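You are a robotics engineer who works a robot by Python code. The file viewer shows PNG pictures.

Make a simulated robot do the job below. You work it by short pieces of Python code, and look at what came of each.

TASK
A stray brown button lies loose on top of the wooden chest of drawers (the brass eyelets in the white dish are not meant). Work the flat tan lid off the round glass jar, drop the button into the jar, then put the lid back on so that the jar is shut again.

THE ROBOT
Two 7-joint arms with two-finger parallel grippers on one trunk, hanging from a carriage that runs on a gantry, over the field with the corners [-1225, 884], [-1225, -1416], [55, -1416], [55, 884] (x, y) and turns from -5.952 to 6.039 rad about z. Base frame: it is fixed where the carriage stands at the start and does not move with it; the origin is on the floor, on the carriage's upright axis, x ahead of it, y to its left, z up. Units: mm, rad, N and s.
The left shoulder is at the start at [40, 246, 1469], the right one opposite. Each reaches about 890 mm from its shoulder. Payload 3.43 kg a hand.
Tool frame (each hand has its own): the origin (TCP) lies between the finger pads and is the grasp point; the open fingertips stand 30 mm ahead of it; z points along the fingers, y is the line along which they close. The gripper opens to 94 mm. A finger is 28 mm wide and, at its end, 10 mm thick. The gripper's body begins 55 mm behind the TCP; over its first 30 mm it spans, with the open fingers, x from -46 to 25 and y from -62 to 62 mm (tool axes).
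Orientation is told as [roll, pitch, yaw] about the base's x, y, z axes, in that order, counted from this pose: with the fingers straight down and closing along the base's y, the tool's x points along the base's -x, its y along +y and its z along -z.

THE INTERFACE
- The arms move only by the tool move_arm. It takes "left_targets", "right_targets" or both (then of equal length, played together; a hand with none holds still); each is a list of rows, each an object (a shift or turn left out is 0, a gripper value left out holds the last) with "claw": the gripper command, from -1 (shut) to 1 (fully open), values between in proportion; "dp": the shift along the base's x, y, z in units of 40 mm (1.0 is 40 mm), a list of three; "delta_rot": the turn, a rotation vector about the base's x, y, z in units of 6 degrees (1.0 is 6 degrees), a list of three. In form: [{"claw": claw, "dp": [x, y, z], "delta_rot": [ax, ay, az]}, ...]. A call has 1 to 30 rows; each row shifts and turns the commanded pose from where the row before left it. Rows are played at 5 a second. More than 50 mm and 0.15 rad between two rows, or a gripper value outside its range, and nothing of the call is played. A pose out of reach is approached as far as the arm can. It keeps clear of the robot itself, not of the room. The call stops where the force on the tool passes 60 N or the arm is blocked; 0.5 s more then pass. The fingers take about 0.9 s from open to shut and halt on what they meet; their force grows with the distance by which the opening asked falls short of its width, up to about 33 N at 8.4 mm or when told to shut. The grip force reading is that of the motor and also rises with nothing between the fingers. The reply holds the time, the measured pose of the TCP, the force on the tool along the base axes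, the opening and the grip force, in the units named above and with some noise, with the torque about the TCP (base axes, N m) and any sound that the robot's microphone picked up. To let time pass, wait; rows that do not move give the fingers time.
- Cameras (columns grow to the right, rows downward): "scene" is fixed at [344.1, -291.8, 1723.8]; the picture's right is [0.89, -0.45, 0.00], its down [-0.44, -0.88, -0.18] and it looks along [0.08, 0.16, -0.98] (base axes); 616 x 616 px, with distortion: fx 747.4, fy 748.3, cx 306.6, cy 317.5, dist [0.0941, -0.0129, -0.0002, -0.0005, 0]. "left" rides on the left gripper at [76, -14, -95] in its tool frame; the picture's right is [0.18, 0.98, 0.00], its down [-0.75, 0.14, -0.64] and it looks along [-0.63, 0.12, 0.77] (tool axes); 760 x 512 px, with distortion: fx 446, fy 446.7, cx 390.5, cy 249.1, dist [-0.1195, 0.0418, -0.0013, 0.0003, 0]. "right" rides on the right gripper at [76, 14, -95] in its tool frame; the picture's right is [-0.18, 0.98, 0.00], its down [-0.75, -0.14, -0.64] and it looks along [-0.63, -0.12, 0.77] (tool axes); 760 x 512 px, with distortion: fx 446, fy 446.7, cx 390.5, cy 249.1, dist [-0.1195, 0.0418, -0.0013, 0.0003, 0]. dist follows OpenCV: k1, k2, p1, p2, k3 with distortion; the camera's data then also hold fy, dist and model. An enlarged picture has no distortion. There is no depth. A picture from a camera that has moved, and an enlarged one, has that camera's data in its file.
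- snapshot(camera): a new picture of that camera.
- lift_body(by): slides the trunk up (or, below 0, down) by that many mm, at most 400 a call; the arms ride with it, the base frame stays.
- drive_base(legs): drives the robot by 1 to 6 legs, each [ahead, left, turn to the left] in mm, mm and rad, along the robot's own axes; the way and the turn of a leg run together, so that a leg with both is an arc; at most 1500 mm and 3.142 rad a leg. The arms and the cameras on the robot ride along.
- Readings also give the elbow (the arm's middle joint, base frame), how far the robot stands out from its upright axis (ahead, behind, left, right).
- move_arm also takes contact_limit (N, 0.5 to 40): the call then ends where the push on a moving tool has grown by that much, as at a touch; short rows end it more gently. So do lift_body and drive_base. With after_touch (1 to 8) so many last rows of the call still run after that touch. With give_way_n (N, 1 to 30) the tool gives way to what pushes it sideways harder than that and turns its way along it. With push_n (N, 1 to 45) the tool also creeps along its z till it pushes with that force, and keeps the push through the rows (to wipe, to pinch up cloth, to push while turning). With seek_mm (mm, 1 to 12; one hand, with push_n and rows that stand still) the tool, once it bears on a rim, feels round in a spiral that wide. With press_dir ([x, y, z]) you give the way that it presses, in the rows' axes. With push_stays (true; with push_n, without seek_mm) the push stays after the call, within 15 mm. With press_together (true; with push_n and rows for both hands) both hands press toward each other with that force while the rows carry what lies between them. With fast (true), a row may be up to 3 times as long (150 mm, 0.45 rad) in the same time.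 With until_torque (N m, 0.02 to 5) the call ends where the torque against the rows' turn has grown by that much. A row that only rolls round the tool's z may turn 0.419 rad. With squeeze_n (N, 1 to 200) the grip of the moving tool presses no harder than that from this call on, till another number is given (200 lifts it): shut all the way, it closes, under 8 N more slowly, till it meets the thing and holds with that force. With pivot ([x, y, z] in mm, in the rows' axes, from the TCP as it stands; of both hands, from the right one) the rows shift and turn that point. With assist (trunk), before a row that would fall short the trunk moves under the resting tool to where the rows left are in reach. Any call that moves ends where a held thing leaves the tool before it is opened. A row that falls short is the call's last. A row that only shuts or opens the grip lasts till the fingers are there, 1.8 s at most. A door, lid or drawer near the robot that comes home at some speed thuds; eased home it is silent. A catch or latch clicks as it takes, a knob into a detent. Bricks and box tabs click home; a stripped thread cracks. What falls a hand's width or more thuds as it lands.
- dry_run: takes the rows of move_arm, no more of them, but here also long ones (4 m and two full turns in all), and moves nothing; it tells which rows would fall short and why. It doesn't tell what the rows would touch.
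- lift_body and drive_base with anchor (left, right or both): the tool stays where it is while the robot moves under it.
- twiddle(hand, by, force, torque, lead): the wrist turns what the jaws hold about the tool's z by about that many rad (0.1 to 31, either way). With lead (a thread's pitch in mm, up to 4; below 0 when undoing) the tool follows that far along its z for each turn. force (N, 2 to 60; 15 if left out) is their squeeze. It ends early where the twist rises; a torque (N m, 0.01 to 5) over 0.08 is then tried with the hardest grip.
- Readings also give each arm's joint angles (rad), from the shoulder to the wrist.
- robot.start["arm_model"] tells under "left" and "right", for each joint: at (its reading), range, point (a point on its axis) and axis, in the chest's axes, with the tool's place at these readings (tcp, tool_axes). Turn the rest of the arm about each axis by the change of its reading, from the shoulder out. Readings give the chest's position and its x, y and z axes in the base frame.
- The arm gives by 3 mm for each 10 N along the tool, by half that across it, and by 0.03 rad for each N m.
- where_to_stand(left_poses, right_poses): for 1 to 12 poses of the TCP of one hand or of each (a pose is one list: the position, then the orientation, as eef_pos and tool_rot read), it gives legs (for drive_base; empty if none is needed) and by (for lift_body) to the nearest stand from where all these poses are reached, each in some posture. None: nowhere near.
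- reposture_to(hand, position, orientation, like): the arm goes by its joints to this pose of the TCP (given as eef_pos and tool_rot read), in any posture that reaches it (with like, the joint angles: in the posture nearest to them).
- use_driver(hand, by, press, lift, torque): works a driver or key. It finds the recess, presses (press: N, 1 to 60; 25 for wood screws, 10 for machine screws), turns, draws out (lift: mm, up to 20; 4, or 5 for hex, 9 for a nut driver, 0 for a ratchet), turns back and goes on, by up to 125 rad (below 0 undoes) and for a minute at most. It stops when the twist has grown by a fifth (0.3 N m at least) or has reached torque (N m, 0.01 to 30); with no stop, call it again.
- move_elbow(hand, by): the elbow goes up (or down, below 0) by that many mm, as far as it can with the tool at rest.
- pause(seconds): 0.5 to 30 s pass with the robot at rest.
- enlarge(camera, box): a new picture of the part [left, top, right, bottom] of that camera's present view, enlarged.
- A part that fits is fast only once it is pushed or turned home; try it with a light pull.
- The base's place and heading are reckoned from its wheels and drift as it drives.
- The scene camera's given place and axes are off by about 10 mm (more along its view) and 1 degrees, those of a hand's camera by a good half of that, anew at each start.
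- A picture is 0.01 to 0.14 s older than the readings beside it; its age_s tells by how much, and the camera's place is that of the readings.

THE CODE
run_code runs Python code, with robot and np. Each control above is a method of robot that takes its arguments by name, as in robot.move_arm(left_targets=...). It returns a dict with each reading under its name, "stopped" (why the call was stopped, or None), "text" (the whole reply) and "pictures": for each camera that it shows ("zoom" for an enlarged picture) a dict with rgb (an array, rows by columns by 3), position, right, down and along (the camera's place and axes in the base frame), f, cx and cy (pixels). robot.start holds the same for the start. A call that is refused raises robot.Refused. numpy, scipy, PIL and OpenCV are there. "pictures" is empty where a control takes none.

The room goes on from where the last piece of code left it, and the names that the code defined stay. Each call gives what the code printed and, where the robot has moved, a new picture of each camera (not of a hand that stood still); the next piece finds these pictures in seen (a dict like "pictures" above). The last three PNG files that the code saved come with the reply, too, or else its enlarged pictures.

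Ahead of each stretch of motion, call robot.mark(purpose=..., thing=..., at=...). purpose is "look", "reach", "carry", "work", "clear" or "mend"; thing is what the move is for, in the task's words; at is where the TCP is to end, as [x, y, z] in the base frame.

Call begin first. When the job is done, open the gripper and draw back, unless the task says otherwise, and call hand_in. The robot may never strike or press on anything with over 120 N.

Request:
begin()

```text
The code runs in /workdir/runs/start0.
time: 0.0
left_eef_pos: [535.1, -11.2, 1137.9]
left_tool_rot: [0.0, 0.0, 0.001]
left_contact_force: [-0.2, 0.7, 0.0]
left_wrist_torque: [0.0, -0.03, -0.02]
left_grip_width: 93.8
left_finger_force: 0.0
left_joint angles: [0.569, -0.218, -0.508, 1.398, 0.248, -2.005, 0.316]
left_elbow: [237.7, 157.9, 1208.6]
right_eef_pos: [457.7, -467.7, 1097.2]
right_tool_rot: [0.0, 0.0, 0.0]
right_contact_force: [-0.2, -0.3, -0.9]
right_wrist_torque: [0.04, 0.01, 0.0]
right_grip_width: 94.1
right_finger_force: 0.2
right_joint angles: [1.274, 1.182, -1.494, 1.552, -1.37, -0.106, 1.927]
right_elbow: [192.3, -546.5, 1424.9]
trunk travel left (down, up): [-622.0, 159.0]
robot x, y, heading: [-1.6, 2.0, 0.002]
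stands out: [584.0, 94.0, 315.0, 614.0]
chest position: [0.5, -0.4, 1469.3]
chest axes: [[1.0, 0.0, 0.0], [0.0, 1.0, 0.0], [0.0, 0.0, 1.0]]
at 0 s; pictures: scene, right, left
```

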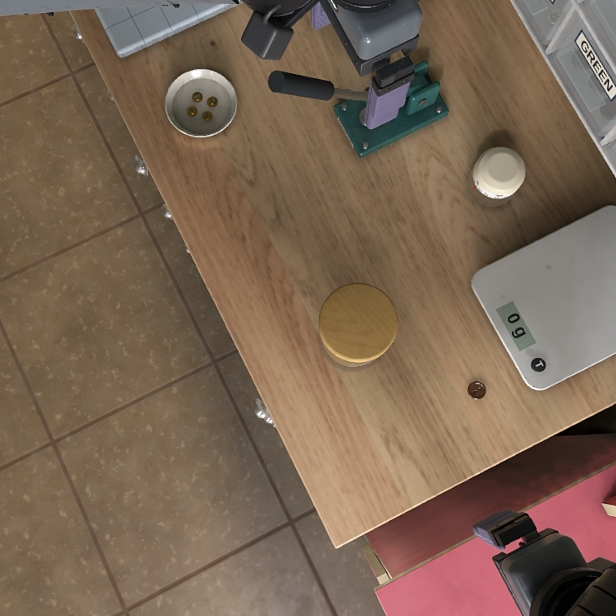

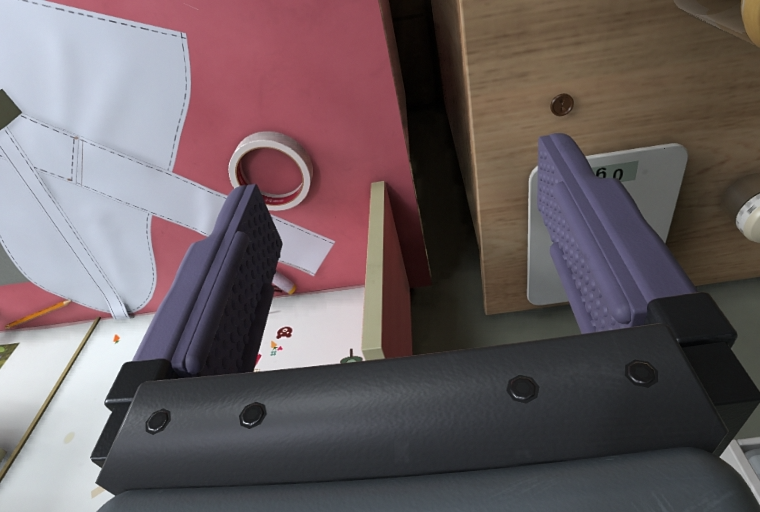

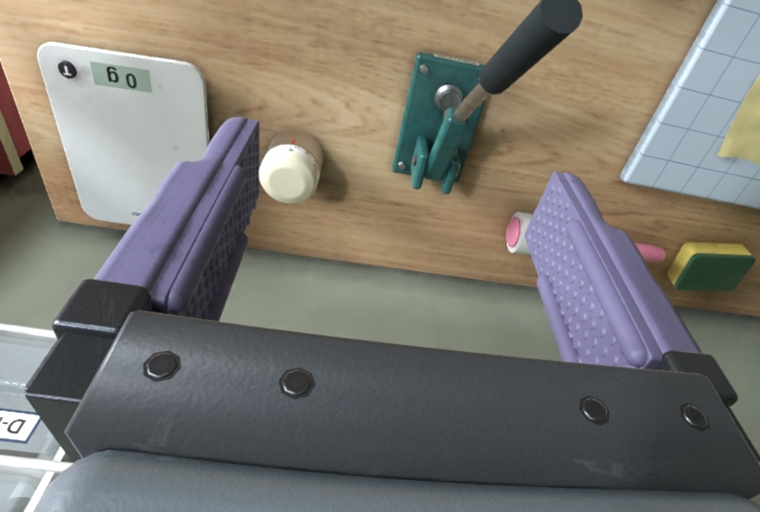

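```python
s=robot.start
print(s.keys())
for k,v in s['pictures'].items():
    print(k,{a:(b if a!='rgb' else b.shape) for a,b in v.items()})
print(s['arm_model'])
from PIL import Image
z1=robot.enlarge(camera='scene',box=[300,265,420,385])
print(z1['text'])
print({a:(b if a!='rgb' else b.shape) for a,b in z1['pictures']['zoom'].items()})
z2=robot.enlarge(camera='scene',box=[426,340,526,440])
z3=robot.enlarge(camera='right',box=[520,0,760,160])
```

```text
dict_keys(['stopped', 'text', 'time', 'left_eef_pos', 'left_tool_rot', 'left_contact_force', 'left_wrist_torque', 'left_grip_width', 'left_finger_force', 'left_joint angles', 'left_elbow', 'right_eef_pos', 'right_tool_rot', 'right_contact_force', 'right_wrist_torque', 'right_grip_width', 'right_finger_force', 'right_joint angles', 'right_elbow', 'trunk travel left (down, up)', 'robot x, y, heading', 'stands out', 'chest position', 'chest axes', 'pictures', 'arm_model'])
scene {'position': array([ 344.1, -291.8, 1723.8]), 'right': array([ 0.8923, -0.4513,  0.    ]), 'down': array([-0.4443, -0.8785, -0.1757]), 'along': array([ 0.0793,  0.1568, -0.9844]), 'f': 747.4, 'cx': 306.6, 'cy': 317.5, 'fy': 748.3, 'dist': array([ 0.0941, -0.0129, -0.0002, -0.0005,  0.    ]), 'model': 'radial', 'age_s': 0.083, 'rgb': (616, 616, 3)}
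right {'position': array([ 380.7, -452.4, 1192.7]), 'right': array([ 1.851e-01,  9.827e-01, -1.000e-04]), 'down': array([ 0.754 , -0.142 ,  0.6414]), 'along': array([ 0.6302, -0.1188, -0.7673]), 'f': 446.0, 'cx': 390.5, 'cy': 249.1, 'fy': 446.7, 'dist': array([-0.1195,  0.0418, -0.0013,  0.0003,  0.    ]), 'model': 'radial', 'age_s': 0.026, 'rgb': (512, 760, 3)}
left {'position': array([ 459.1,  -24. , 1232.3]), 'right': array([-0.185 ,  0.9827,  0.001 ]), 'down': array([0.7555, 0.1416, 0.6396]), 'along': array([ 0.6284,  0.1191, -0.7687]), 'f': 446.0, 'cx': 390.5, 'cy': 249.1, 'fy': 446.7, 'dist': array([-0.1195,  0.0418, -0.0013,  0.0003,  0.    ]), 'model': 'radial', 'age_s': 0.03, 'rgb': (512, 760, 3)}
{'left': {'at': [0.56863, -0.21764, -0.50807, 1.39731, 0.24696, -2.00573, 0.31521], 'range': [[-1.15192, 2.96706], [-0.40143, 2.56563], [-2.56563, 2.56563], [0.03491, 2.51327], [-1.46608, 1.46608], [-2.00713, 2.00713], [-3.00197, 3.00197]], 'point': [[40.0, 173.2, 0.0], [40.0, 246.2, 0.0], [93.4, 224.2, -83.6], [239.4, 158.2, -261.2], [467.1, 11.1, -174.0], [534.5, -10.8, -141.0], [534.5, -10.8, -196.0]], 'axis': [[0.0, -1.0, 0.0], [0.8426, 0.0, 0.5385], [-0.5258, 0.2159, 0.8227], [-0.5115, -0.8531, -0.103], [-0.4006, 0.1307, 0.9069], [-0.3101, -0.9507, 0.0], [0.0, 0.0, 1.0]], 'slides': [False, False, False, False, False, False, False], 'tcp': [534.5, -10.8, -331.0], 'tool_axes': [[-1.0, 0.0, 0.0], [0.0, 1.0, 0.0], [0.0, 0.0, -1.0]]}, 'right': {'at': [1.27374, 1.18229, -1.49453, 1.55212, -1.36939, -0.10716, 1.92632], 'range': [[-1.15192, 2.96706], [-0.40143, 2.56563], [-2.56563, 2.56563], [0.03491, 2.51327], [-1.46608, 1.46608], [-2.00713, 2.00713], [-3.00197, 3.00197]], 'point': [[40.0, -173.2, 0.0], [40.0, -246.2, 0.0], [76.8, -340.2, -11.2], [191.0, -547.9, -43.7],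 [459.7, -475.1, -103.5], [456.8, -467.3, -181.2], [456.8, -467.3, -236.2]], 'axis': [[0.0, -1.0, 0.0], [-0.2927, 0.0, -0.9562], [0.3622, -0.9255, -0.1109], [0.2244, -0.0289, 0.9741], [0.3452, -0.9324, -0.1071], [0.9378, 0.3472, -0.0004], [-0.0004, 0.0001, -1.0]], 'slides': [False, False, False, False, False, False, False], 'tcp': [456.7, -467.3, -371.2], 'tool_axes': [[-1.0, 0.0009, 0.0004], [0.0009, 1.0, 0.0001], [-0.0004, 0.0001, -1.0]]}}
5.14 times; it has an f, cx and cy of its own
{'position': array([ 344.1, -291.8, 1723.8]), 'right': array([ 0.8923, -0.4513,  0.    ]), 'down': array([-0.4443, -0.8785, -0.1757]), 'along': array([ 0.0793,  0.1568, -0.9844]), 'f': 3843.2, 'cx': 34.0, 'cy': 269.6, 'age_s': 0.083, 'rgb': (616, 616, 3)}
at 0 s; pictures: 002_zoom.png, 003_zoom.png, 004_zoom.png
```

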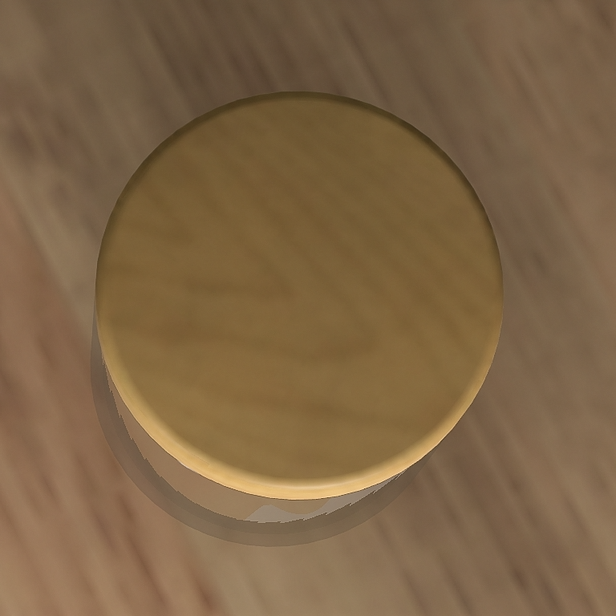

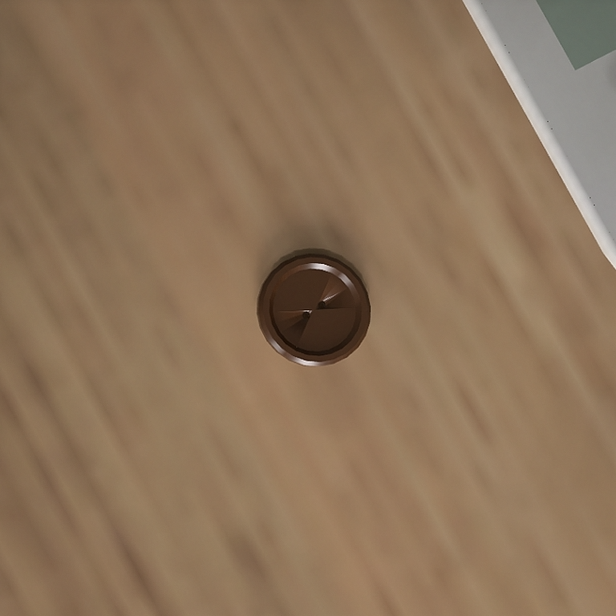

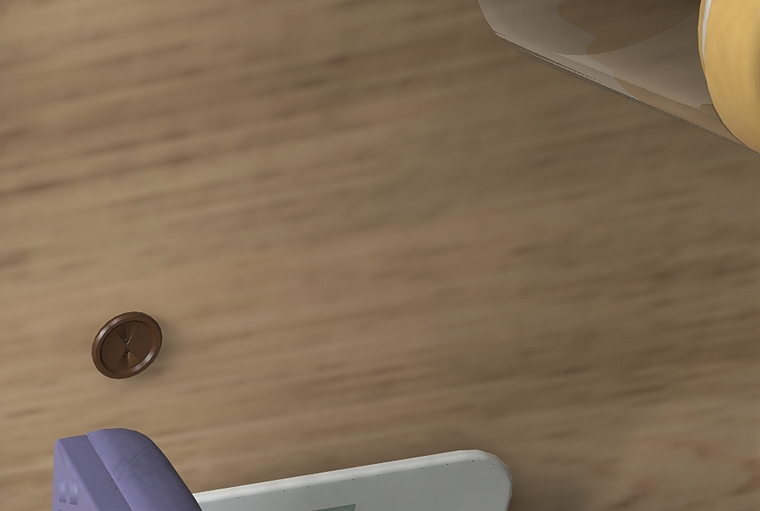

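```python
import cv2
from scipy.spatial.transform import Rotation as R
from scipy.optimize import least_squares
def K(p): return np.array([[p['f'],0,p['cx']],[0,p.get('fy',p['f']),p['cy']],[0,0,1.]])
def D(p): return np.array(p.get('dist',np.zeros(5)),float)
def ray(p,u,v):
    xy=cv2.undistortPointsIter(np.array([[[u,v]]],float),K(p),D(p),None,None,(3,100,1e-9))[0,0]
    d=p['right']*xy[0]+p['down']*xy[1]+p['along']
    return np.array(p['position'],float),d/np.linalg.norm(d)
def proj(p,P):
    P=np.atleast_2d(P)-p['position']
    M=np.array([p['right'],p['down'],p['along']])
    c=P@M.T
    return cv2.projectPoints(c.reshape(-1,1,3),np.zeros(3),np.zeros(3),K(p),D(p))[0].reshape(-1,2)
def onz(p,u,v,z):
    o,d=ray(p,u,v); return o+d*(z-o[2])/d[2]
def tri(*rs):
    A=np.zeros((3,3));b=np.zeros(3)
    for o,d in rs:
        M=np.eye(3)-np.outer(d,d);A+=M;b+=M@o
    P=np.linalg.solve(A,b)
    return P.round(1),[round(np.linalg.norm(np.cross(P-o,d)),1) for o,d in rs]
S0=s['pictures']['scene'];R0=s['pictures']['right'];L0=s['pictures']['left']
Z1,Z2,Z3=[z['pictures']['zoom'] for z in (z1,z2,z3)]
print('button',tri(ray(Z2,314,308),ray(Z3,127,345)))
print('T',tri(ray(S0,538.5,365),ray(L0,67,69)))
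print('bottle',tri(ray(S0,500,167),ray(L0,289,177)))
print('screw',tri(ray(S0,364.5,146),ray(L0,423,69)))
print('screw',tri(ray(S0,440,109),ray(L0,401,165)))
print('chest back corner',tri(ray(R0,485,314),ray(L0,56,221)))
for k in ('scene','left','right'):
    Image.fromarray(s['pictures'][k]['rgb']).resize((s['pictures'][k]['rgb'].shape[1]*2,s['pictures'][k]['rgb'].shape[0]*2),Image.LANCZOS).save(k+'0.png')
```

```text
button (array([ 568.2, -320.4,  785.8]), [np.float64(0.7), np.float64(0.7)])
T (array([ 651.1, -327.1,  784.1]), [np.float64(0.5), np.float64(0.5)])
bottle (array([722.6, -85.5, 814.6]), [np.float64(1.3), np.float64(1.3)])
screw (array([598.9,  37.4, 759. ]), [np.float64(0.0), np.float64(0.0)])
screw (array([714.7,  37.3, 759.6]), [np.float64(0.1), np.float64(0.1)])
chest back corner (array([ 872.6, -408.3,  769.1]), [np.float64(0.7), np.float64(0.7)])
at 0 s; pictures: scene0.png, left0.png, right0.png
```

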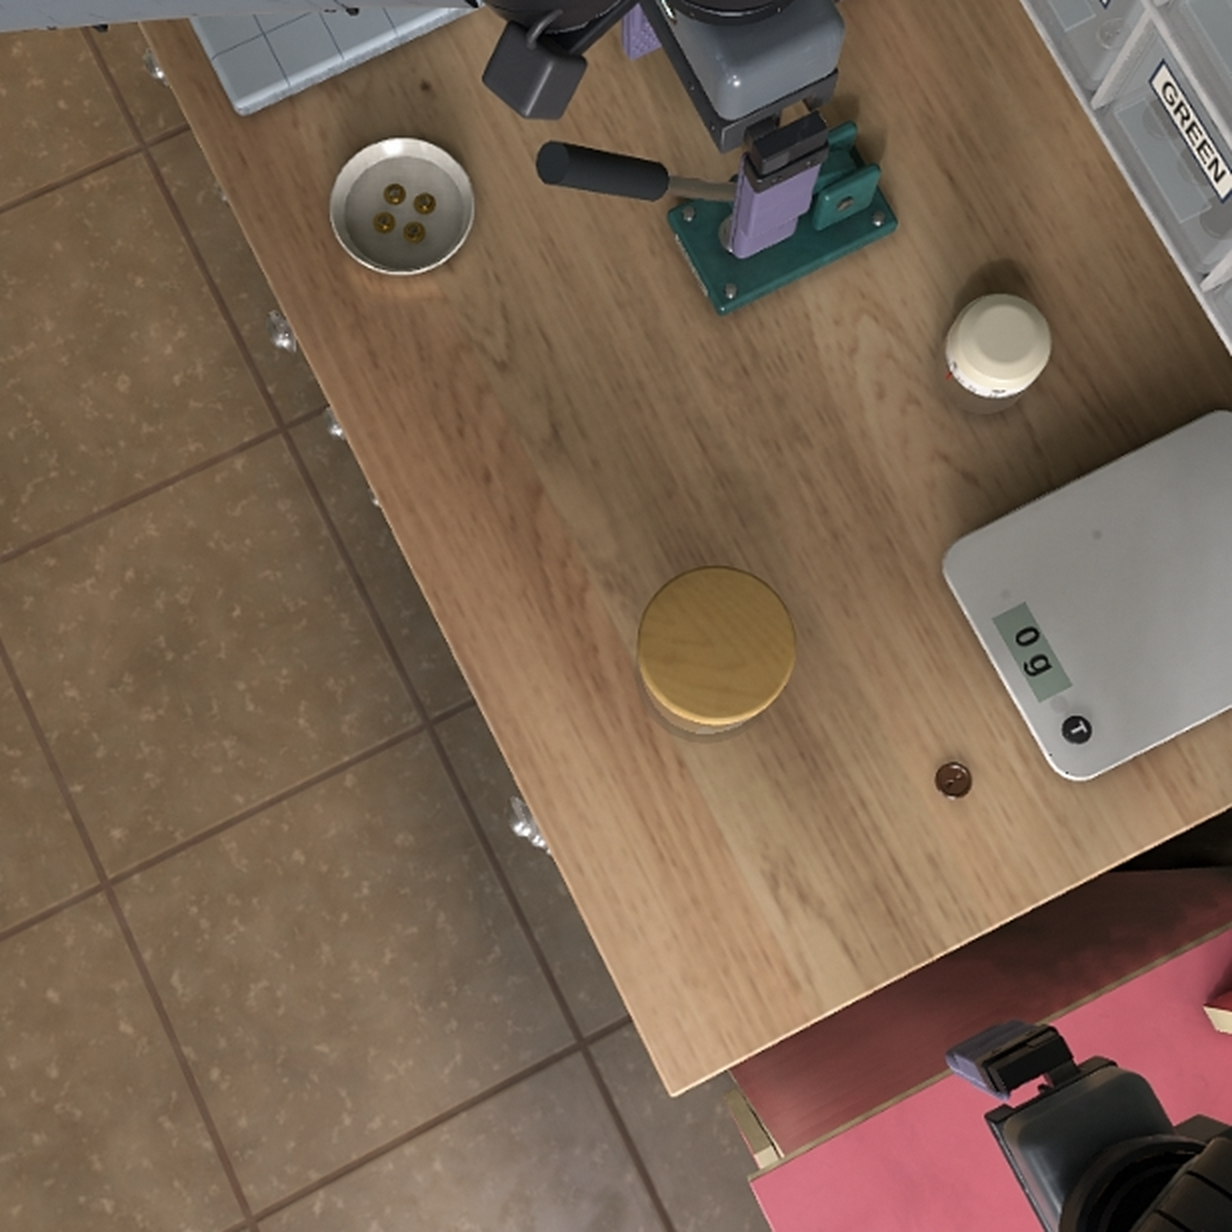

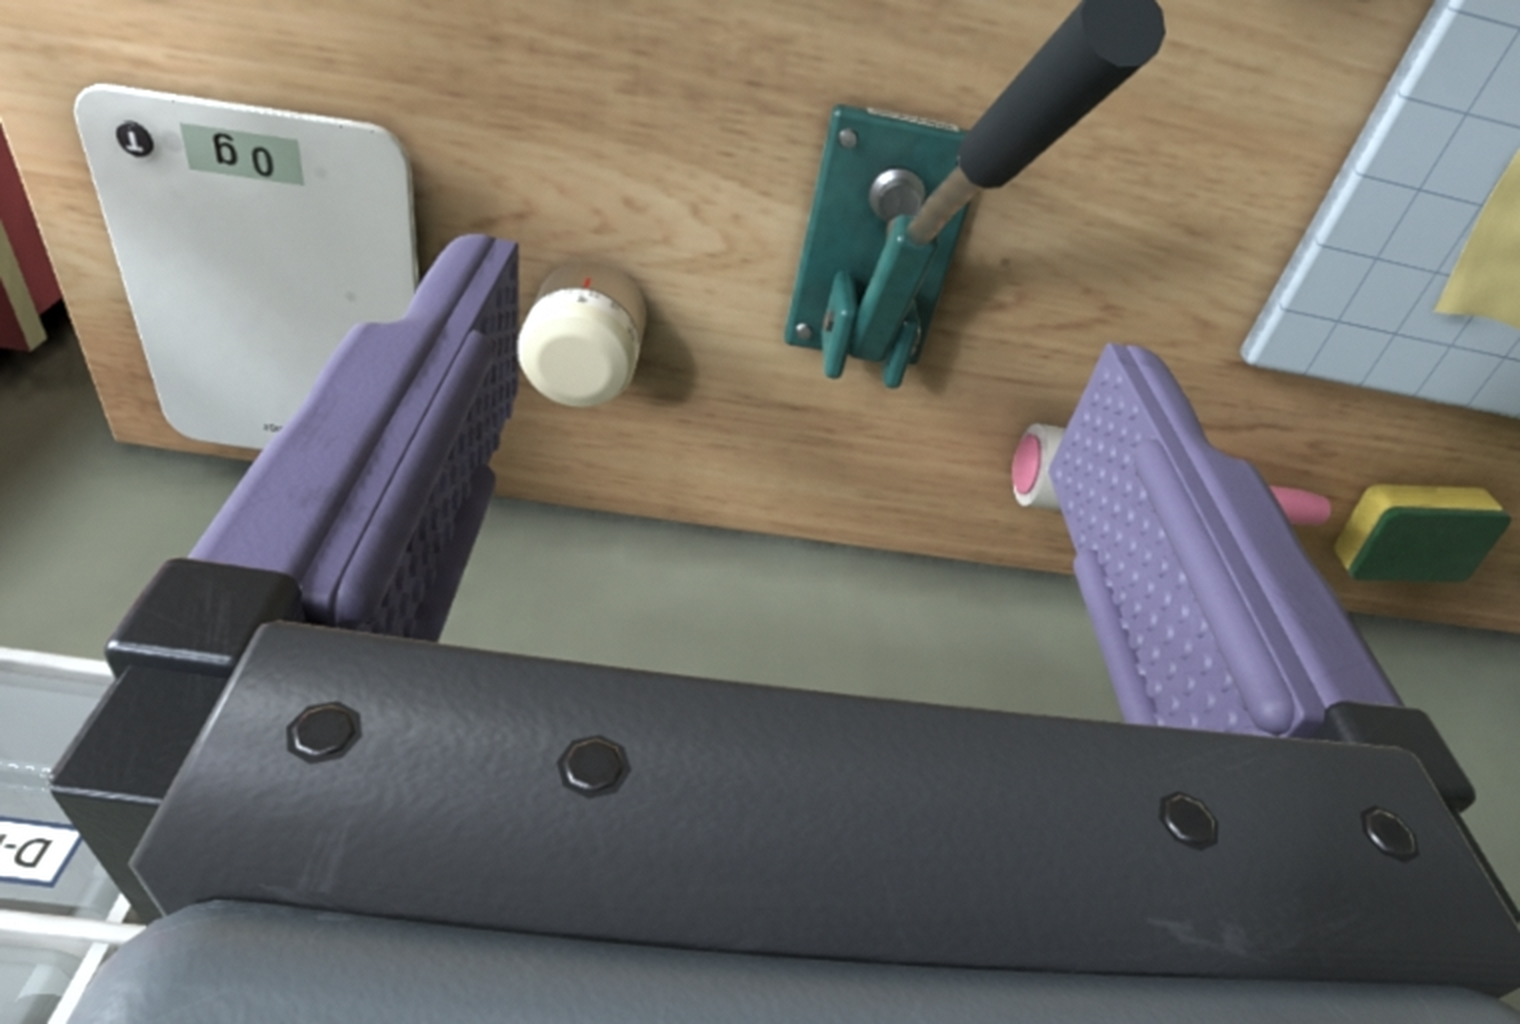

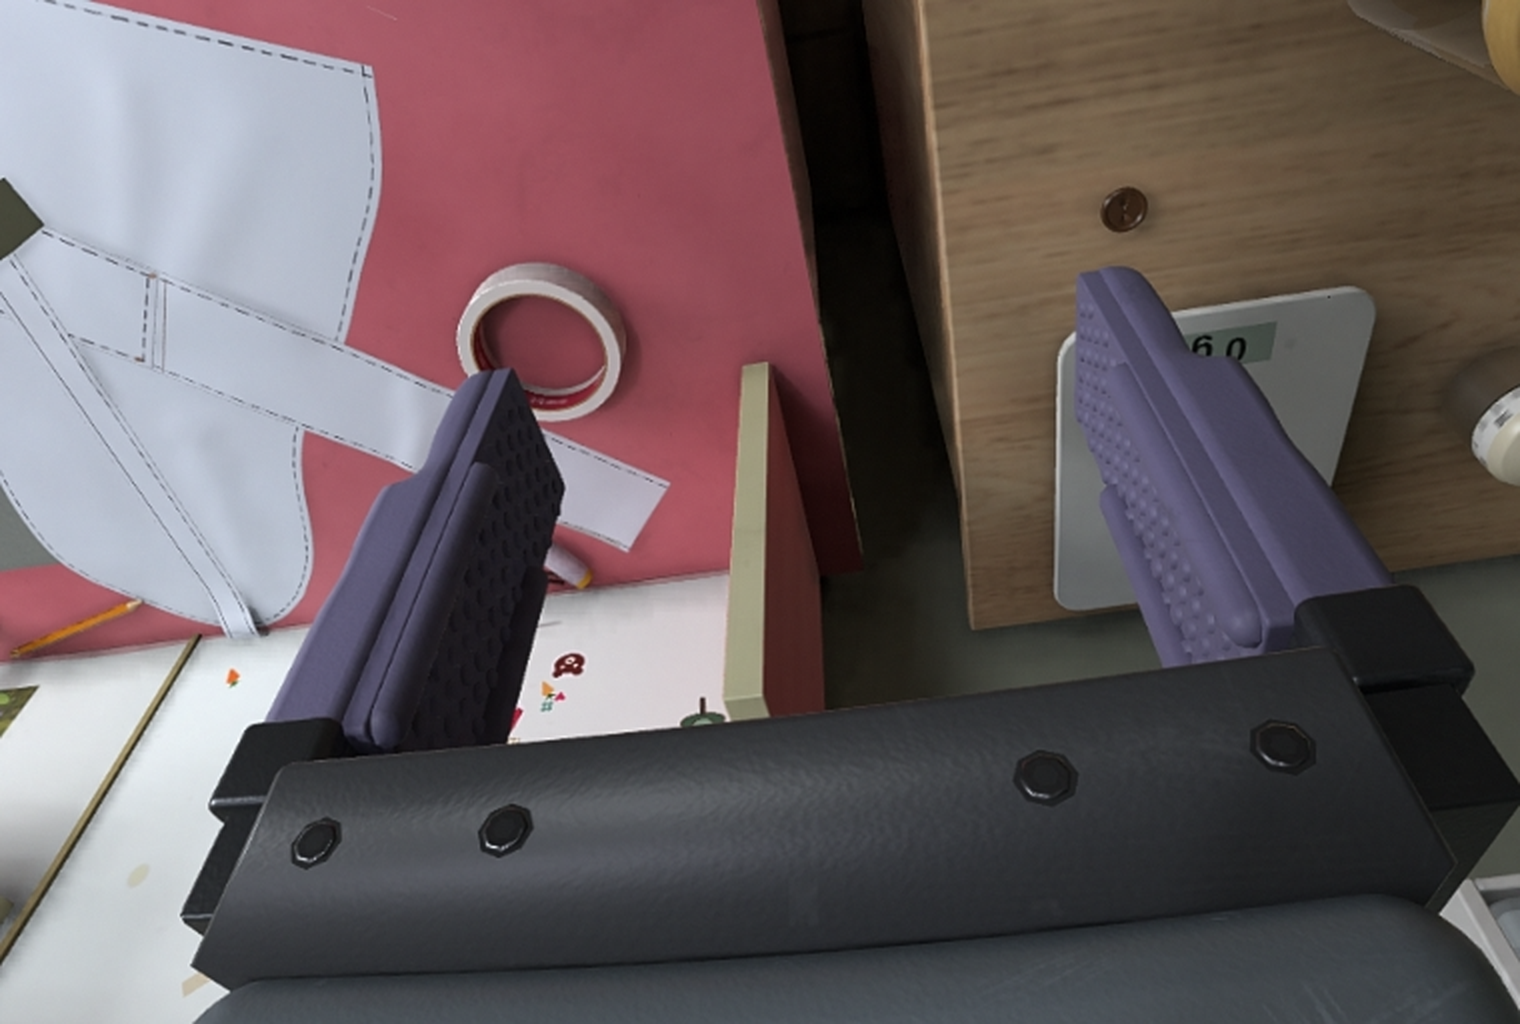

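```python
def ortho(p,z,x0=300,x1=900,y0=-450,y1=250,res=1.0):
    xs=np.arange(x0,x1,res);ys=np.arange(y1,y0,-res)
    X,Y=np.meshgrid(xs,ys)
    P=np.stack([X.ravel(),Y.ravel(),np.full(X.size,z)],1)
    c=(P-p['position'])@np.array([p['right'],p['down'],p['along']]).T
    x=c[:,0]/c[:,2];y=c[:,1]/c[:,2];r2=x*x+y*y;k=D(p)
    f=1+k[0]*r2+k[1]*r2*r2
    u=(x*f+2*k[2]*x*y+k[3]*(r2+2*x*x))*p['f']+p['cx'];v=(y*f+k[2]*(r2+2*y*y)+2*k[3]*x*y)*p.get('fy',p['f'])+p['cy']
    u[c[:,2]<=0]=-10
    return cv2.remap(p['rgb'],u.reshape(X.shape).astype('f4'),v.reshape(X.shape).astype('f4'),cv2.INTER_CUBIC)
Image.fromarray(np.hstack([ortho(p,768) for p in (S0,L0,R0)])).save('o.png')
for z in (860,880,900,920,940):
    a=onz(Z1,96,295,z);b=onz(Z1,503,295,z)
    print(z,((a+b)/2).round(1),np.linalg.norm(a-b).round(1),[np.linalg.norm(onz(Z3,u,v,z)-(a+b)/2).round(1) for u,v in((700,50),(715,105),(757,150))])
for z in (760,770,780):
    print(z,[onz(Z1,u,v,z).round(0) for u,v in((91,370),(120,462),(180,520),(270,546),(350,528),(400,490))],onz(Z3,494,32,z).round(0),onz(Z3,479,2,z).round(0))
z4=robot.enlarge(camera='right',box=[660,0,760,68])
Image.fromarray(z4['pictures']['zoom']['rgb']).save('z4.png')
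```

```text
860 [ 465.1 -186.8  860. ] 92.8 [np.float64(37.2), np.float64(41.7), np.float64(48.6)]
880 [ 462.3 -189.2  880. ] 90.7 [np.float64(45.7), np.float64(46.3), np.float64(47.9)]
900 [ 459.5 -191.6  900. ] 88.5 [np.float64(55.7), np.float64(53.8), np.float64(51.2)]
920 [ 456.7 -194.1  920. ] 86.4 [np.float64(66.4), np.float64(63.1), np.float64(57.8)]
940 [ 453.9 -196.5  940. ] 84.2 [np.float64(77.5), np.float64(73.4), np.float64(66.7)]
760 [array([ 423., -168.,  760.]), array([ 419., -192.,  760.]), array([ 426., -212.,  760.]), array([ 443., -228.,  760.]), array([ 463., -233.,  760.]), array([ 479., -230.,  760.])] [ 502. -209.  760.] [ 493. -216.  760.]
770 [array([ 422., -169.,  770.]), array([ 418., -193.,  770.]), array([ 425., -213.,  770.]), array([ 442., -229.,  770.]), array([ 462., -234.,  770.]), array([ 477., -231.,  770.])] [ 499. -215.  770.] [ 490. -221.  770.]
780 [array([ 421., -170.,  780.]), array([ 417., -194.,  780.]), array([ 424., -214.,  780.]), array([ 441., -229.,  780.]), array([ 460., -234.,  780.]), array([ 476., -232.,  780.])] [ 496. -221.  780.] [ 487. -227.  780.]
at 0 s; pictures: o.png, z4.png
```

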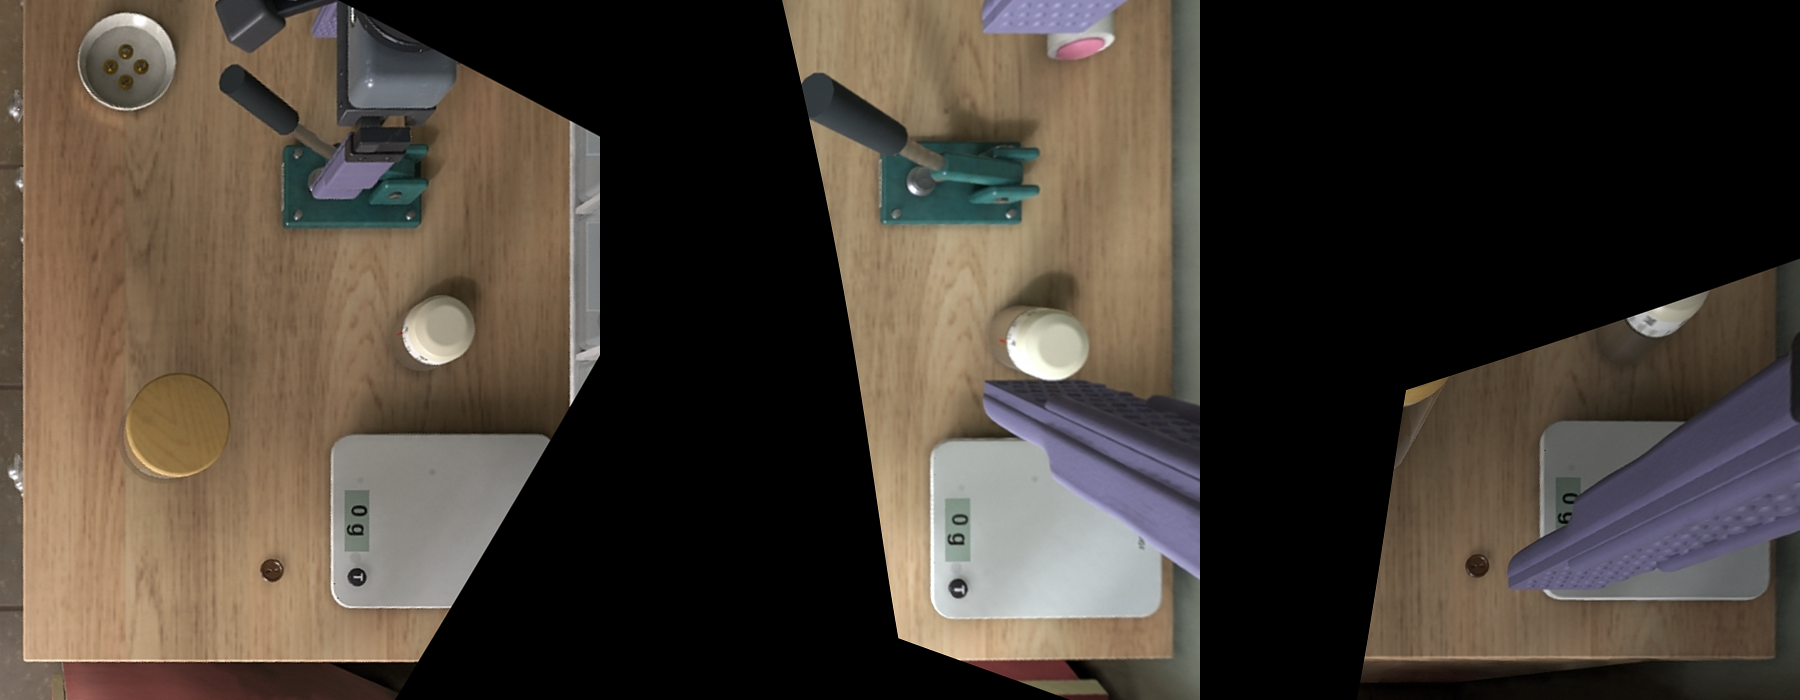

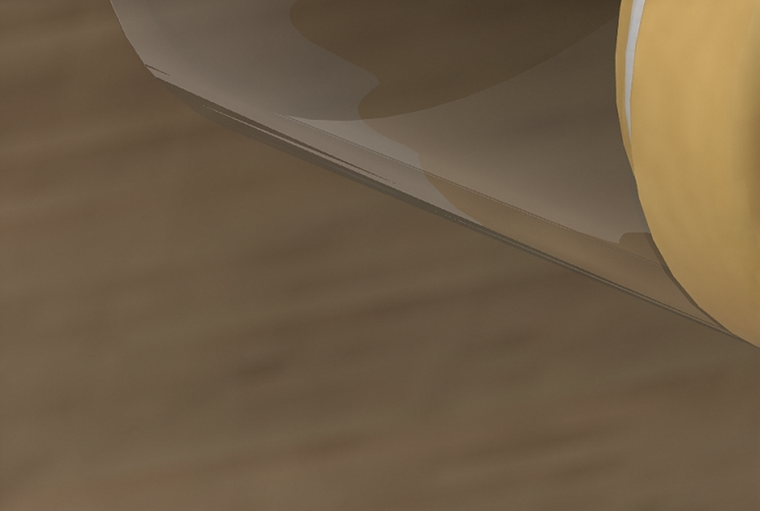

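```python
T0=np.diag([-1.,1,-1])
def Rt(rpy): return R.from_euler('xyz',rpy).as_matrix()@T0
def rpy_of(M): return R.from_matrix(M@T0).as_euler('xyz')
AM=s['arm_model']
def fk(h,q,chest=np.array([0.5,-0.4,1469.3])):
    m=AM[h];Rm=np.eye(3);t=np.zeros(3);pts=[]
    for i in range(7):
        p=np.array(m['point'][i]);a=np.array(m['axis'][i])
        pts.append(Rm@p+t+chest)
        Ri=R.from_rotvec(a/np.linalg.norm(a)*(q[i]-m['at'][i])).as_matrix()
        t=t+Rm@(p-Ri@p);Rm=Rm@Ri
    return Rm@np.array(m['tcp'])+t+chest,Rm@np.array(m['tool_axes']).T,np.array(pts)
def ik(h,P,M,q0,dz=0,w=0.5):
    rg=np.array(AM[h]['range']);ch=np.array([0.5,-0.4,1469.3+dz])
    def f(q):
        p,m,_=fk(h,q,ch)
        return np.r_[p-P,200*R.from_matrix(m@M.T).as_rotvec(),w*((q-rg.mean(1))/(rg[:,1]-rg[:,0])*2)**3]
    r=least_squares(f,np.clip(q0,rg[:,0]+1e-3,rg[:,1]-1e-3),bounds=(rg[:,0],rg[:,1]),max_nfev=100)
    return r.x,np.linalg.norm(r.fun[:6]),np.minimum(r.x-rg[:,0],rg[:,1]-r.x).min(),fk(h,r.x,ch)[2]
np.set_printoptions(precision=2,suppress=True,linewidth=160)
J=np.array([461,-190.])
for dz in (0,-100,-200):
    print('dz',dz)
    for yaw in (0,30,60,90):
        y=np.radians(yaw);M=Rt([0,-np.radians(75),y]);P=np.r_[J-10*np.array([np.cos(y),np.sin(y)]),825]
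        q,e,mg,pts=ik('right',P,M,AM['right']['at'],dz);print(' side',yaw,q,round(e,1),round(mg,2),pts[3].round(),pts[4].round(),pts[5].round())
    for yaw in (0,45,90):
        q,e,mg,pts=ik('right',np.array([573,-319,800]),Rt([0,0,np.radians(yaw)]),AM['right']['at'],dz);print(' btn',yaw,q,round(e,1),round(mg,2))
    q,e,mg,pts=ik('right',np.r_[J,920],Rt([0,0,np.radians(45)]),AM['right']['at'],dz);print(' drop',q,round(e,1),round(mg,2))
    for yaw in (0,45,-90):
      for z in (910,1000):
        q,e,mg,pts=ik('left',np.r_[J,z],Rt([0,0,np.radians(yaw)]),AM['left']['at'],dz);print(' lid',yaw,z,q,round(e,1),round(mg,2),pts[3].round(),pts[4].round())
print('lever top',tri(ray(S0,277,81),ray(L0,562,15)))
```

```text
dz 0
 side 0 [ 0.07  0.23 -1.03  0.85  0.9   0.12  0.81] 0.0 0.57 [  79. -297. 1135.] [ 194. -183.  901.] [ 267. -190.  874.]
 side 30 [ 0.08  0.44 -0.93  0.95  0.36  0.5   0.63] 0.0 0.84 [  86. -369. 1155.] [ 232. -297.  921.] [ 293. -287.  874.]
 side 60 [ 0.38  0.45 -1.15  0.6  -0.11  0.95  0.44] 0.0 0.57 [ 171. -370. 1180.] [ 326. -369.  942.] [ 364. -358.  874.]
 side 90 [ 0.63  0.27 -1.72  0.18 -0.    1.36  0.6 ] 28.1 0.14 [ 233. -309. 1196.] [ 395. -367.  969.] [ 439. -375.  905.]
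 btn 0 [ 0.94  0.12 -2.57  0.2  -0.43  0.58  2.42] 19.9 0.0
 btn 45 [ 0.94  0.12 -2.57  0.2  -0.43  0.58  1.64] 19.8 0.0
 btn 90 [ 0.94  0.12 -2.57  0.2  -0.43  0.58  0.85] 19.8 0.0
 drop [ 1.09  0.53 -1.75  1.36 -1.07 -0.31  1.57] 0.0 0.4
 lid 0 910 [ 0.62 -0.4  -0.8   0.6  -0.49 -1.17  1.33] 24.1 0.0 [ 234.   93. 1235.] [ 422.  -93. 1130.]
 lid 0 1000 [ 0.68 -0.4  -0.7   0.76 -0.92 -1.36  1.69] 17.2 0.0 [ 250.   95. 1248.] [ 456.  -95. 1201.]
 lid 45 910 [ 0.62 -0.4  -0.8   0.6  -0.49 -1.17  2.11] 24.1 0.0 [ 234.   93. 1235.] [ 422.  -93. 1130.]
 lid 45 1000 [ 0.68 -0.4  -0.7   0.76 -0.92 -1.36  2.48] 17.2 0.0 [ 250.   95. 1248.] [ 456.  -95. 1201.]
 lid -90 910 [ 0.62 -0.4  -0.8   0.6  -0.49 -1.17 -0.24] 24.1 0.0 [ 234.   93. 1235.] [ 422.  -93. 1130.]
 lid -90 1000 [ 0.68 -0.4  -0.7   0.76 -0.92 -1.36  0.12] 17.2 0.0 [ 250.   95. 1248.] [ 456.  -95. 1201.]
dz -100
 side 0 [ 0.02  0.49 -1.09  1.44  0.93 -0.17  0.62] 0.0 0.53 [  60. -382. 1058.] [ 190. -197.  884.] [ 267. -190.  874.]
 side 30 [ 0.14  0.76 -1.18  1.46  0.53  0.16  0.76] 0.0 0.94 [  90. -458. 1108.] [ 227. -315.  903.] [ 293. -287.  874.]
 side 60 [ 0.23  0.76 -0.94  1.26 -0.22  0.63  0.47] 0.0 1.16 [ 119. -462. 1118.] [ 321. -391.  930.] [ 364. -358.  874.]
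 side 90 [ 0.75  0.59 -1.53  0.75 -0.58  1.16  0.21] 0.0 0.71 [ 246. -409. 1152.] [ 446. -395.  950.] [ 461. -384.  874.]
 btn 0 [ 1.06  0.36 -1.57  0.51 -1.06 -0.07  1.71] 0.0 0.41
 btn 45 [ 1.09  0.36 -1.69  0.55 -1.03  0.01  1.  ] 0.0 0.43
 btn 90 [ 1.09  0.36 -1.7   0.55 -1.03  0.01  0.22] 0.0 0.44
 drop [ 1.43  0.59 -1.95  1.65 -1.12 -0.15  1.83] 0.0 0.35
 lid 0 910 [ 0.53 -0.4  -0.66  0.95 -0.55 -1.52  1.31] 18.5 0.0 [ 217.   96. 1120.] [ 424.  -98. 1097.]
 lid 0 1000 [ 0.51 -0.4  -0.84  1.23  0.36 -1.81  0.55] 23.5 0.0 [ 207.   92. 1116.] [ 375. -132. 1165.]
 lid 45 910 [ 0.53 -0.4  -0.66  0.95 -0.55 -1.52  2.09] 18.5 0.0 [ 217.   96. 1120.] [ 424.  -98. 1097.]
 lid 45 1000 [ 0.51 -0.4  -0.84  1.23  0.36 -1.81  1.34] 23.5 0.0 [ 207.   92. 1116.] [ 375. -132. 1165.]
 lid -90 910 [ 0.53 -0.4  -0.66  0.95 -0.55 -1.52 -0.26] 18.5 0.0 [ 217.   96. 1120.] [ 424.  -98. 1097.]
 lid -90 1000 [ 0.51 -0.4  -0.84  1.23  0.36 -1.81 -1.02] 23.5 0.0 [ 207.   92. 1116.] [ 375. -132. 1165.]
dz -200
 side 0 [ 0.12  0.68 -1.24  1.82  1.07 -0.42  0.49] 0.0 0.39 [  84. -437.  991.] [ 191. -205.  865.] [ 267. -190.  874.]
 side 30 [ 0.13  0.96 -1.12  1.84  0.48 -0.05  0.74] 0.0 0.68 [  83. -508. 1056.] [ 229. -327.  892.] [ 293. -287.  874.]
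 side 60 [ 0.24  0.99 -0.95  1.64 -0.12  0.45  0.67] 0.0 0.87 [ 107. -517. 1073.] [ 315. -400.  918.] [ 364. -358.  874.]
 side 90 [ 0.74  0.86 -1.31  1.25 -0.67  0.93  0.33] 0.0 0.8 [ 210. -485. 1095.] [ 440. -413.  943.] [ 461. -384.  874.]
 btn 0 [ 1.31  0.58 -1.8   1.02 -1.14  0.    2.04] 0.0 0.32
 btn 45 [ 1.34  0.57 -1.86  1.03 -1.11  0.04  1.28] 0.0 0.35
 btn 90 [ 1.34  0.57 -1.87  1.04 -1.11  0.04  0.5 ] 0.0 0.36
 drop [ 1.74  0.61 -2.07  1.84 -1.15  0.03  1.99] 0.0 0.32
 lid 0 910 [ 0.53 -0.4  -0.86  1.24  0.44 -1.84  0.5 ] 23.5 0.0 [ 212.   92. 1019.] [ 374. -136. 1073.]
 lid 0 1000 [ 0.67 -0.4  -0.91  1.33  0.61 -2.01  0.4 ] 28.4 0.0 [ 243.   91. 1044.] [ 376. -142. 1139.]
 lid 45 910 [ 0.53 -0.4  -0.86  1.24  0.44 -1.84  1.29] 23.5 0.0 [ 212.   92. 1019.] [ 374. -136. 1073.]
 lid 45 1000 [ 0.67 -0.4  -0.91  1.33  0.61 -2.01  1.19] 28.4 0.0 [ 243.   91. 1044.] [ 376. -142. 1139.]
 lid -90 910 [ 0.53 -0.4  -0.86  1.24  0.44 -1.84 -1.07] 23.5 0.0 [ 212.   92. 1019.] [ 374. -136. 1073.]
 lid -90 1000 [ 0.67 -0.4  -0.91  1.33  0.61 -2.01 -1.17] 28.4 0.0 [ 243.   91. 1044.] [ 376. -142. 1139.]
lever top (array([497.4,  89. , 939.4]), [np.float64(2.1), np.float64(2.1)])
at 0 s; pictures: none, as the robot has not moved
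```

```python
def ik(h,P,M,q0,ch,w=0.5):
    rg=np.array(AM[h]['range']);ch=np.array(ch,float)
    def f(q):
        p,m,_=fk(h,q,ch)
        return np.r_[p-P,200*R.from_matrix(m@M.T).as_rotvec(),w*((q-rg.mean(1))/(rg[:,1]-rg[:,0])*2)**3]
    r=least_squares(f,np.clip(q0,rg[:,0]+1e-3,rg[:,1]-1e-3),bounds=(rg[:,0],rg[:,1]),max_nfev=100)
    return r.x,np.linalg.norm(r.fun[:6]),np.minimum(r.x-rg[:,0],rg[:,1]-r.x).min(),fk(h,r.x,ch)[2]
for ch in ([0,-180,1369],[0,-180,1329],[-50,-180,1329]):
    print('ch',ch)
    for yaw in (30,45,60,90):
        y=np.radians(yaw);M=Rt([0,-np.radians(75),y]);P=np.r_[J-10*np.array([np.cos(y),np.sin(y)]),825]
        q,e,mg,pts=ik('right',P,M,AM['right']['at'],ch);print(' side',yaw,q,round(e,1),round(mg,2),pts[3].round(),pts[4].round(),pts[5].round())
    for yaw in (45,):
        q,e,mg,pts=ik('right',np.array([573,-319,795]),Rt([0,0,np.radians(yaw)]),AM['right']['at'],ch);print(' btn',yaw,q,round(e,1),round(mg,2))
    q,e,mg,pts=ik('right',np.r_[J,920],Rt([0,0,np.radians(45)]),AM['right']['at'],ch);print(' drop',q,round(e,1),round(mg,2))
    for yaw in (0,-90):
      for z in (910,1000):
        q,e,mg,pts=ik('left',np.r_[J,z],Rt([0,0,np.radians(yaw)]),AM['left']['at'],ch);print(' lid',yaw,z,q,round(e,1),round(mg,2),pts[3].round(),pts[4].round())
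print(robot.where_to_stand(left_poses=[[461,-190,900,0,0,-1.57],[461,-190,1000,0,0,-1.57]],right_poses=[[461,-200,825,0,-1.31,1.57],[461,-300,850,0,-1.31,1.57],[573,-319,795,0,0,1.57],[461,-190,920,0,0,1.57]])['text'])
z5=robot.enlarge(camera='right',box=[0,0,300,330])
```

```text
ch [0, -180, 1369]
 side 30 [ 0.16  0.39 -1.21  1.38  0.55 -0.01  0.53] 0.0 0.79 [ 104. -528. 1051.] [ 228. -325.  894.] [ 293. -287.  874.]
 side 45 [ 0.27  0.49 -1.24  1.37  0.31  0.13  0.58] 0.0 0.89 [ 132. -560. 1070.] [ 269. -374.  903.] [ 324. -327.  874.]
 side 60 [ 0.27  0.49 -1.04  1.3  -0.13  0.33  0.42] 0.0 0.89 [ 139. -560. 1073.] [ 323. -409.  916.] [ 364. -358.  874.]
 side 90 [ 0.67  0.38 -1.32  0.86 -0.6   0.79  0.24] 0.0 0.78 [ 248. -522. 1117.] [ 448. -422.  941.] [ 461. -384.  874.]
 btn 45 [ 1.12 -0.01 -1.97  0.43 -1.    0.13  1.36] 0.0 0.39
 drop [ 1.42  0.11 -1.96  1.39 -1.15 -0.07  2.08] 0.0 0.32
 lid 0 910 [ 0.31 -0.13 -0.66  1.45  0.43 -1.79  0.24] 0.0 0.22 [ 164.    4. 1058.] [ 387. -172. 1083.]
 lid 0 1000 [ 0.32 -0.19 -0.52  1.64  0.   -2.01  0.54] 0.5 0.0 [ 170.  -13. 1065.] [ 400. -153. 1157.]
 lid -90 910 [ 0.3  -0.13 -0.64  1.45  0.38 -1.79 -1.29] 0.0 0.22 [ 163.    4. 1058.] [ 388. -169. 1083.]
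 lid -90 1000 [ 0.32 -0.19 -0.52  1.64  0.   -2.01 -1.03] 0.5 0.0 [ 170.  -13. 1065.] [ 400. -153. 1157.]
ch [0, -180, 1329]
 side 30 [ 0.23  0.47 -1.3   1.54  0.6  -0.15  0.55] 0.0 0.86 [ 121. -554. 1024.] [ 230. -330.  885.] [ 293. -287.  874.]
 side 45 [ 0.17  0.52 -1.06  1.54  0.17  0.05  0.48] 0.0 0.92 [ 108. -572. 1029.] [ 270. -378.  898.] [ 324. -327.  874.]
 side 60 [ 0.24  0.54 -0.96  1.46 -0.19  0.22  0.43] 0.0 0.94 [ 129. -578. 1038.] [ 323. -414.  909.] [ 364. -358.  874.]
 side 90 [ 0.65  0.48 -1.25  1.09 -0.61  0.68  0.31] 0.0 0.85 [ 239. -555. 1085.] [ 446. -430.  935.] [ 461. -384.  874.]
 btn 45 [ 1.16  0.14 -1.72  0.67 -1.12 -0.1   1.33] 0.0 0.34
 drop [ 1.54  0.11 -2.    1.48 -1.14  0.01  2.16] 0.0 0.33
 lid 0 910 [ 0.34 -0.11 -0.68  1.53  0.43 -1.9   0.26] 0.0 0.11 [ 176.   10. 1022.] [ 390. -171. 1075.]
 lid 0 1000 [ 0.32 -0.19 -0.52  1.72  0.   -2.01  0.55] 21.1 0.0 [ 171.  -13. 1025.] [ 394. -149. 1140.]
 lid -90 910 [ 0.34 -0.11 -0.67  1.54  0.41 -1.9  -1.29] 0.0 0.11 [ 175.    9. 1022.] [ 390. -170. 1075.]
 lid -90 1000 [ 0.32 -0.19 -0.52  1.72  0.   -2.01 -1.02] 21.1 0.0 [ 171.  -13. 1025.] [ 394. -149. 1140.]
ch [-50, -180, 1329]
 side 30 [ 0.29  0.42 -1.22  1.43  0.49 -0.12  0.59] 0.0 0.82 [  91. -537. 1024.] [ 229. -330.  887.] [ 293. -287.  874.]
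 side 45 [ 0.35  0.5  -1.18  1.41  0.2   0.07  0.62] 0.0 0.9 [ 107. -563. 1040.] [ 269. -377.  899.] [ 324. -327.  874.]
 side 60 [ 0.4   0.5  -1.07  1.31 -0.16  0.29  0.53] 0.0 0.9 [ 125. -565. 1049.] [ 321. -410.  912.] [ 364. -358.  874.]
 side 90 [ 0.79  0.35 -1.37  0.82 -0.6   0.84  0.34] 0.0 0.76 [ 227. -515. 1102.] [ 442. -420.  941.] [ 461. -384.  874.]
 btn 45 [ 1.2  -0.15 -2.57  0.28 -0.77  0.67  1.71] 2.7 0.0
 drop [ 1.52  0.06 -1.99  1.25 -1.15  0.08  2.01] 0.0 0.31
 lid 0 910 [ 0.45 -0.18 -0.6   1.34  0.45 -1.83  0.18] 0.0 0.17 [ 158.  -12. 1043.] [ 387. -177. 1080.]
 lid 0 1000 [ 0.47 -0.24 -0.44  1.51  0.   -2.01  0.5 ] 7.8 0.0 [ 163.  -28. 1051.] [ 397. -155. 1151.]
 lid -90 910 [ 0.45 -0.18 -0.58  1.34  0.4  -1.83 -1.36] 0.0 0.17 [ 156.  -12. 1043.] [ 387. -174. 1080.]
 lid -90 1000 [ 0.47 -0.24 -0.44  1.51  0.   -2.01 -1.07] 7.8 0.0 [ 163.  -28. 1051.] [ 397. -155. 1151.]
legs: [[52.1, -75.0, 0.0]]
by: -200.0
at 0 s; pictures: scene, 007_zoom.png
```

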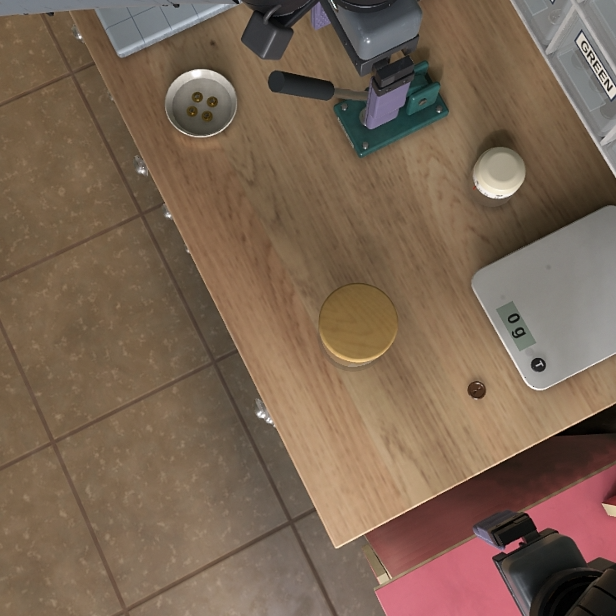

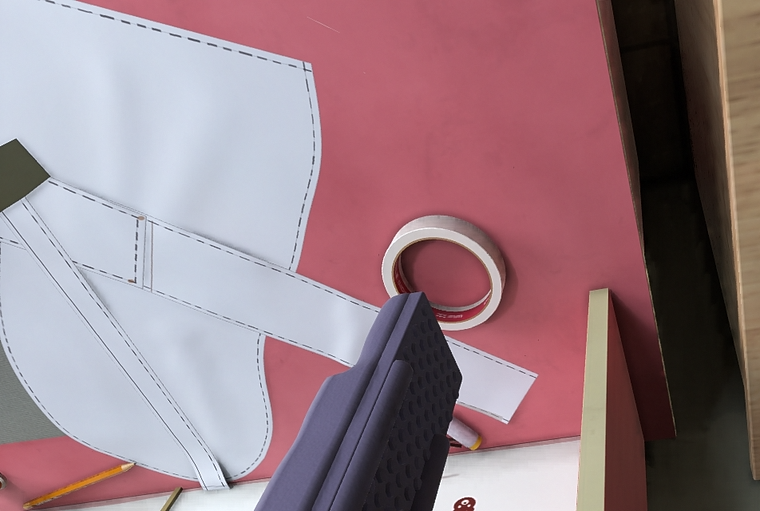

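```python
print(ik('right',np.array([457.7,-467.7,1097.2]),Rt([0,0,0]),AM['right']['at'],[15,-180,1469])[:3])
robot.mark(purpose='reach',thing='flat tan lid of the glass jar',at=[550,-191,1028])
r=robot.drive_base(legs=[[15,-180,0]],anchor='right')
print(r['text'])
P1=r['pictures'];r1=r
if not r['stopped']:
    r=robot.lift_body(by=-110)
    print(r['text'])
```

```text
(array([ 1.63,  0.89, -1.99,  1.87, -1.2 , -0.07,  2.52]), np.float64(0.0013672372209756717), np.float64(0.2646868582162909))
time: 4.2
left_eef_pos: [549.9, -190.2, 1137.1]
left_tool_rot: [0.0, 0.0, 0.003]
left_contact_force: [1.1, 0.0, -0.7]
left_wrist_torque: [-0.04, 0.04, -0.04]
left_grip_width: 93.8
left_finger_force: 0.1
left_joint angles: [0.569, -0.218, -0.508, 1.398, 0.248, -2.007, 0.316]
left_elbow: [254.2, -20.1, 1207.5]
right_eef_pos: [458.2, -467.5, 1097.2]
right_tool_rot: [0.0, 0.0, 0.0]
right_contact_force: [0.8, 0.7, 0.5]
right_wrist_torque: [0.0, 0.02, -0.02]
right_grip_width: 94.1
right_finger_force: 0.1
right_joint angles: [1.257, 0.932, -1.478, 1.829, -1.461, -0.222, 2.449]
right_elbow: [272.4, -680.7, 1401.5]
trunk travel left (down, up): [-622.0, 159.0]
robot x, y, heading: [15.8, -177.6, 0.002]
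stands out: [584.0, 94.0, 314.0, 572.0]
chest position: [14.1, -180.8, 1469.7]
chest axes: [[1.0, 0.0016, 0.0], [-0.0016, 1.0, -0.0002], [0.0, 0.0002, 1.0]]
time: 6.1
left_eef_pos: [549.0, -189.7, 1028.9]
left_tool_rot: [0.0, 0.0, 0.003]
left_contact_force: [0.3, -0.8, -1.3]
left_wrist_torque: [-0.04, 0.01, 0.03]
left_grip_width: 93.8
left_finger_force: 0.1
left_joint angles: [0.571, -0.218, -0.508, 1.398, 0.248, -2.009, 0.314]
left_elbow: [253.7, -21.7, 1098.0]
right_eef_pos: [456.9, -465.9, 987.3]
right_tool_rot: [0.0, 0.0, 0.0]
right_contact_force: [0.4, 0.6, -0.2]
right_wrist_torque: [0.01, -0.04, -0.03]
right_grip_width: 94.1
right_finger_force: 0.0
right_joint angles: [1.26, 0.932, -1.48, 1.831, -1.463, -0.218, 2.45]
right_elbow: [272.2, -680.5, 1294.3]
trunk travel left (down, up): [-512.0, 269.0]
robot x, y, heading: [15.9, -177.6, 0.002]
stands out: [584.0, 94.0, 314.0, 572.0]
chest position: [14.8, -180.3, 1357.7]
chest axes: [[1.0, 0.0016, 0.0001], [-0.0016, 1.0, 0.0], [-0.0001, 0.0, 1.0]]
at 6 s; pictures: scene, right, left
```

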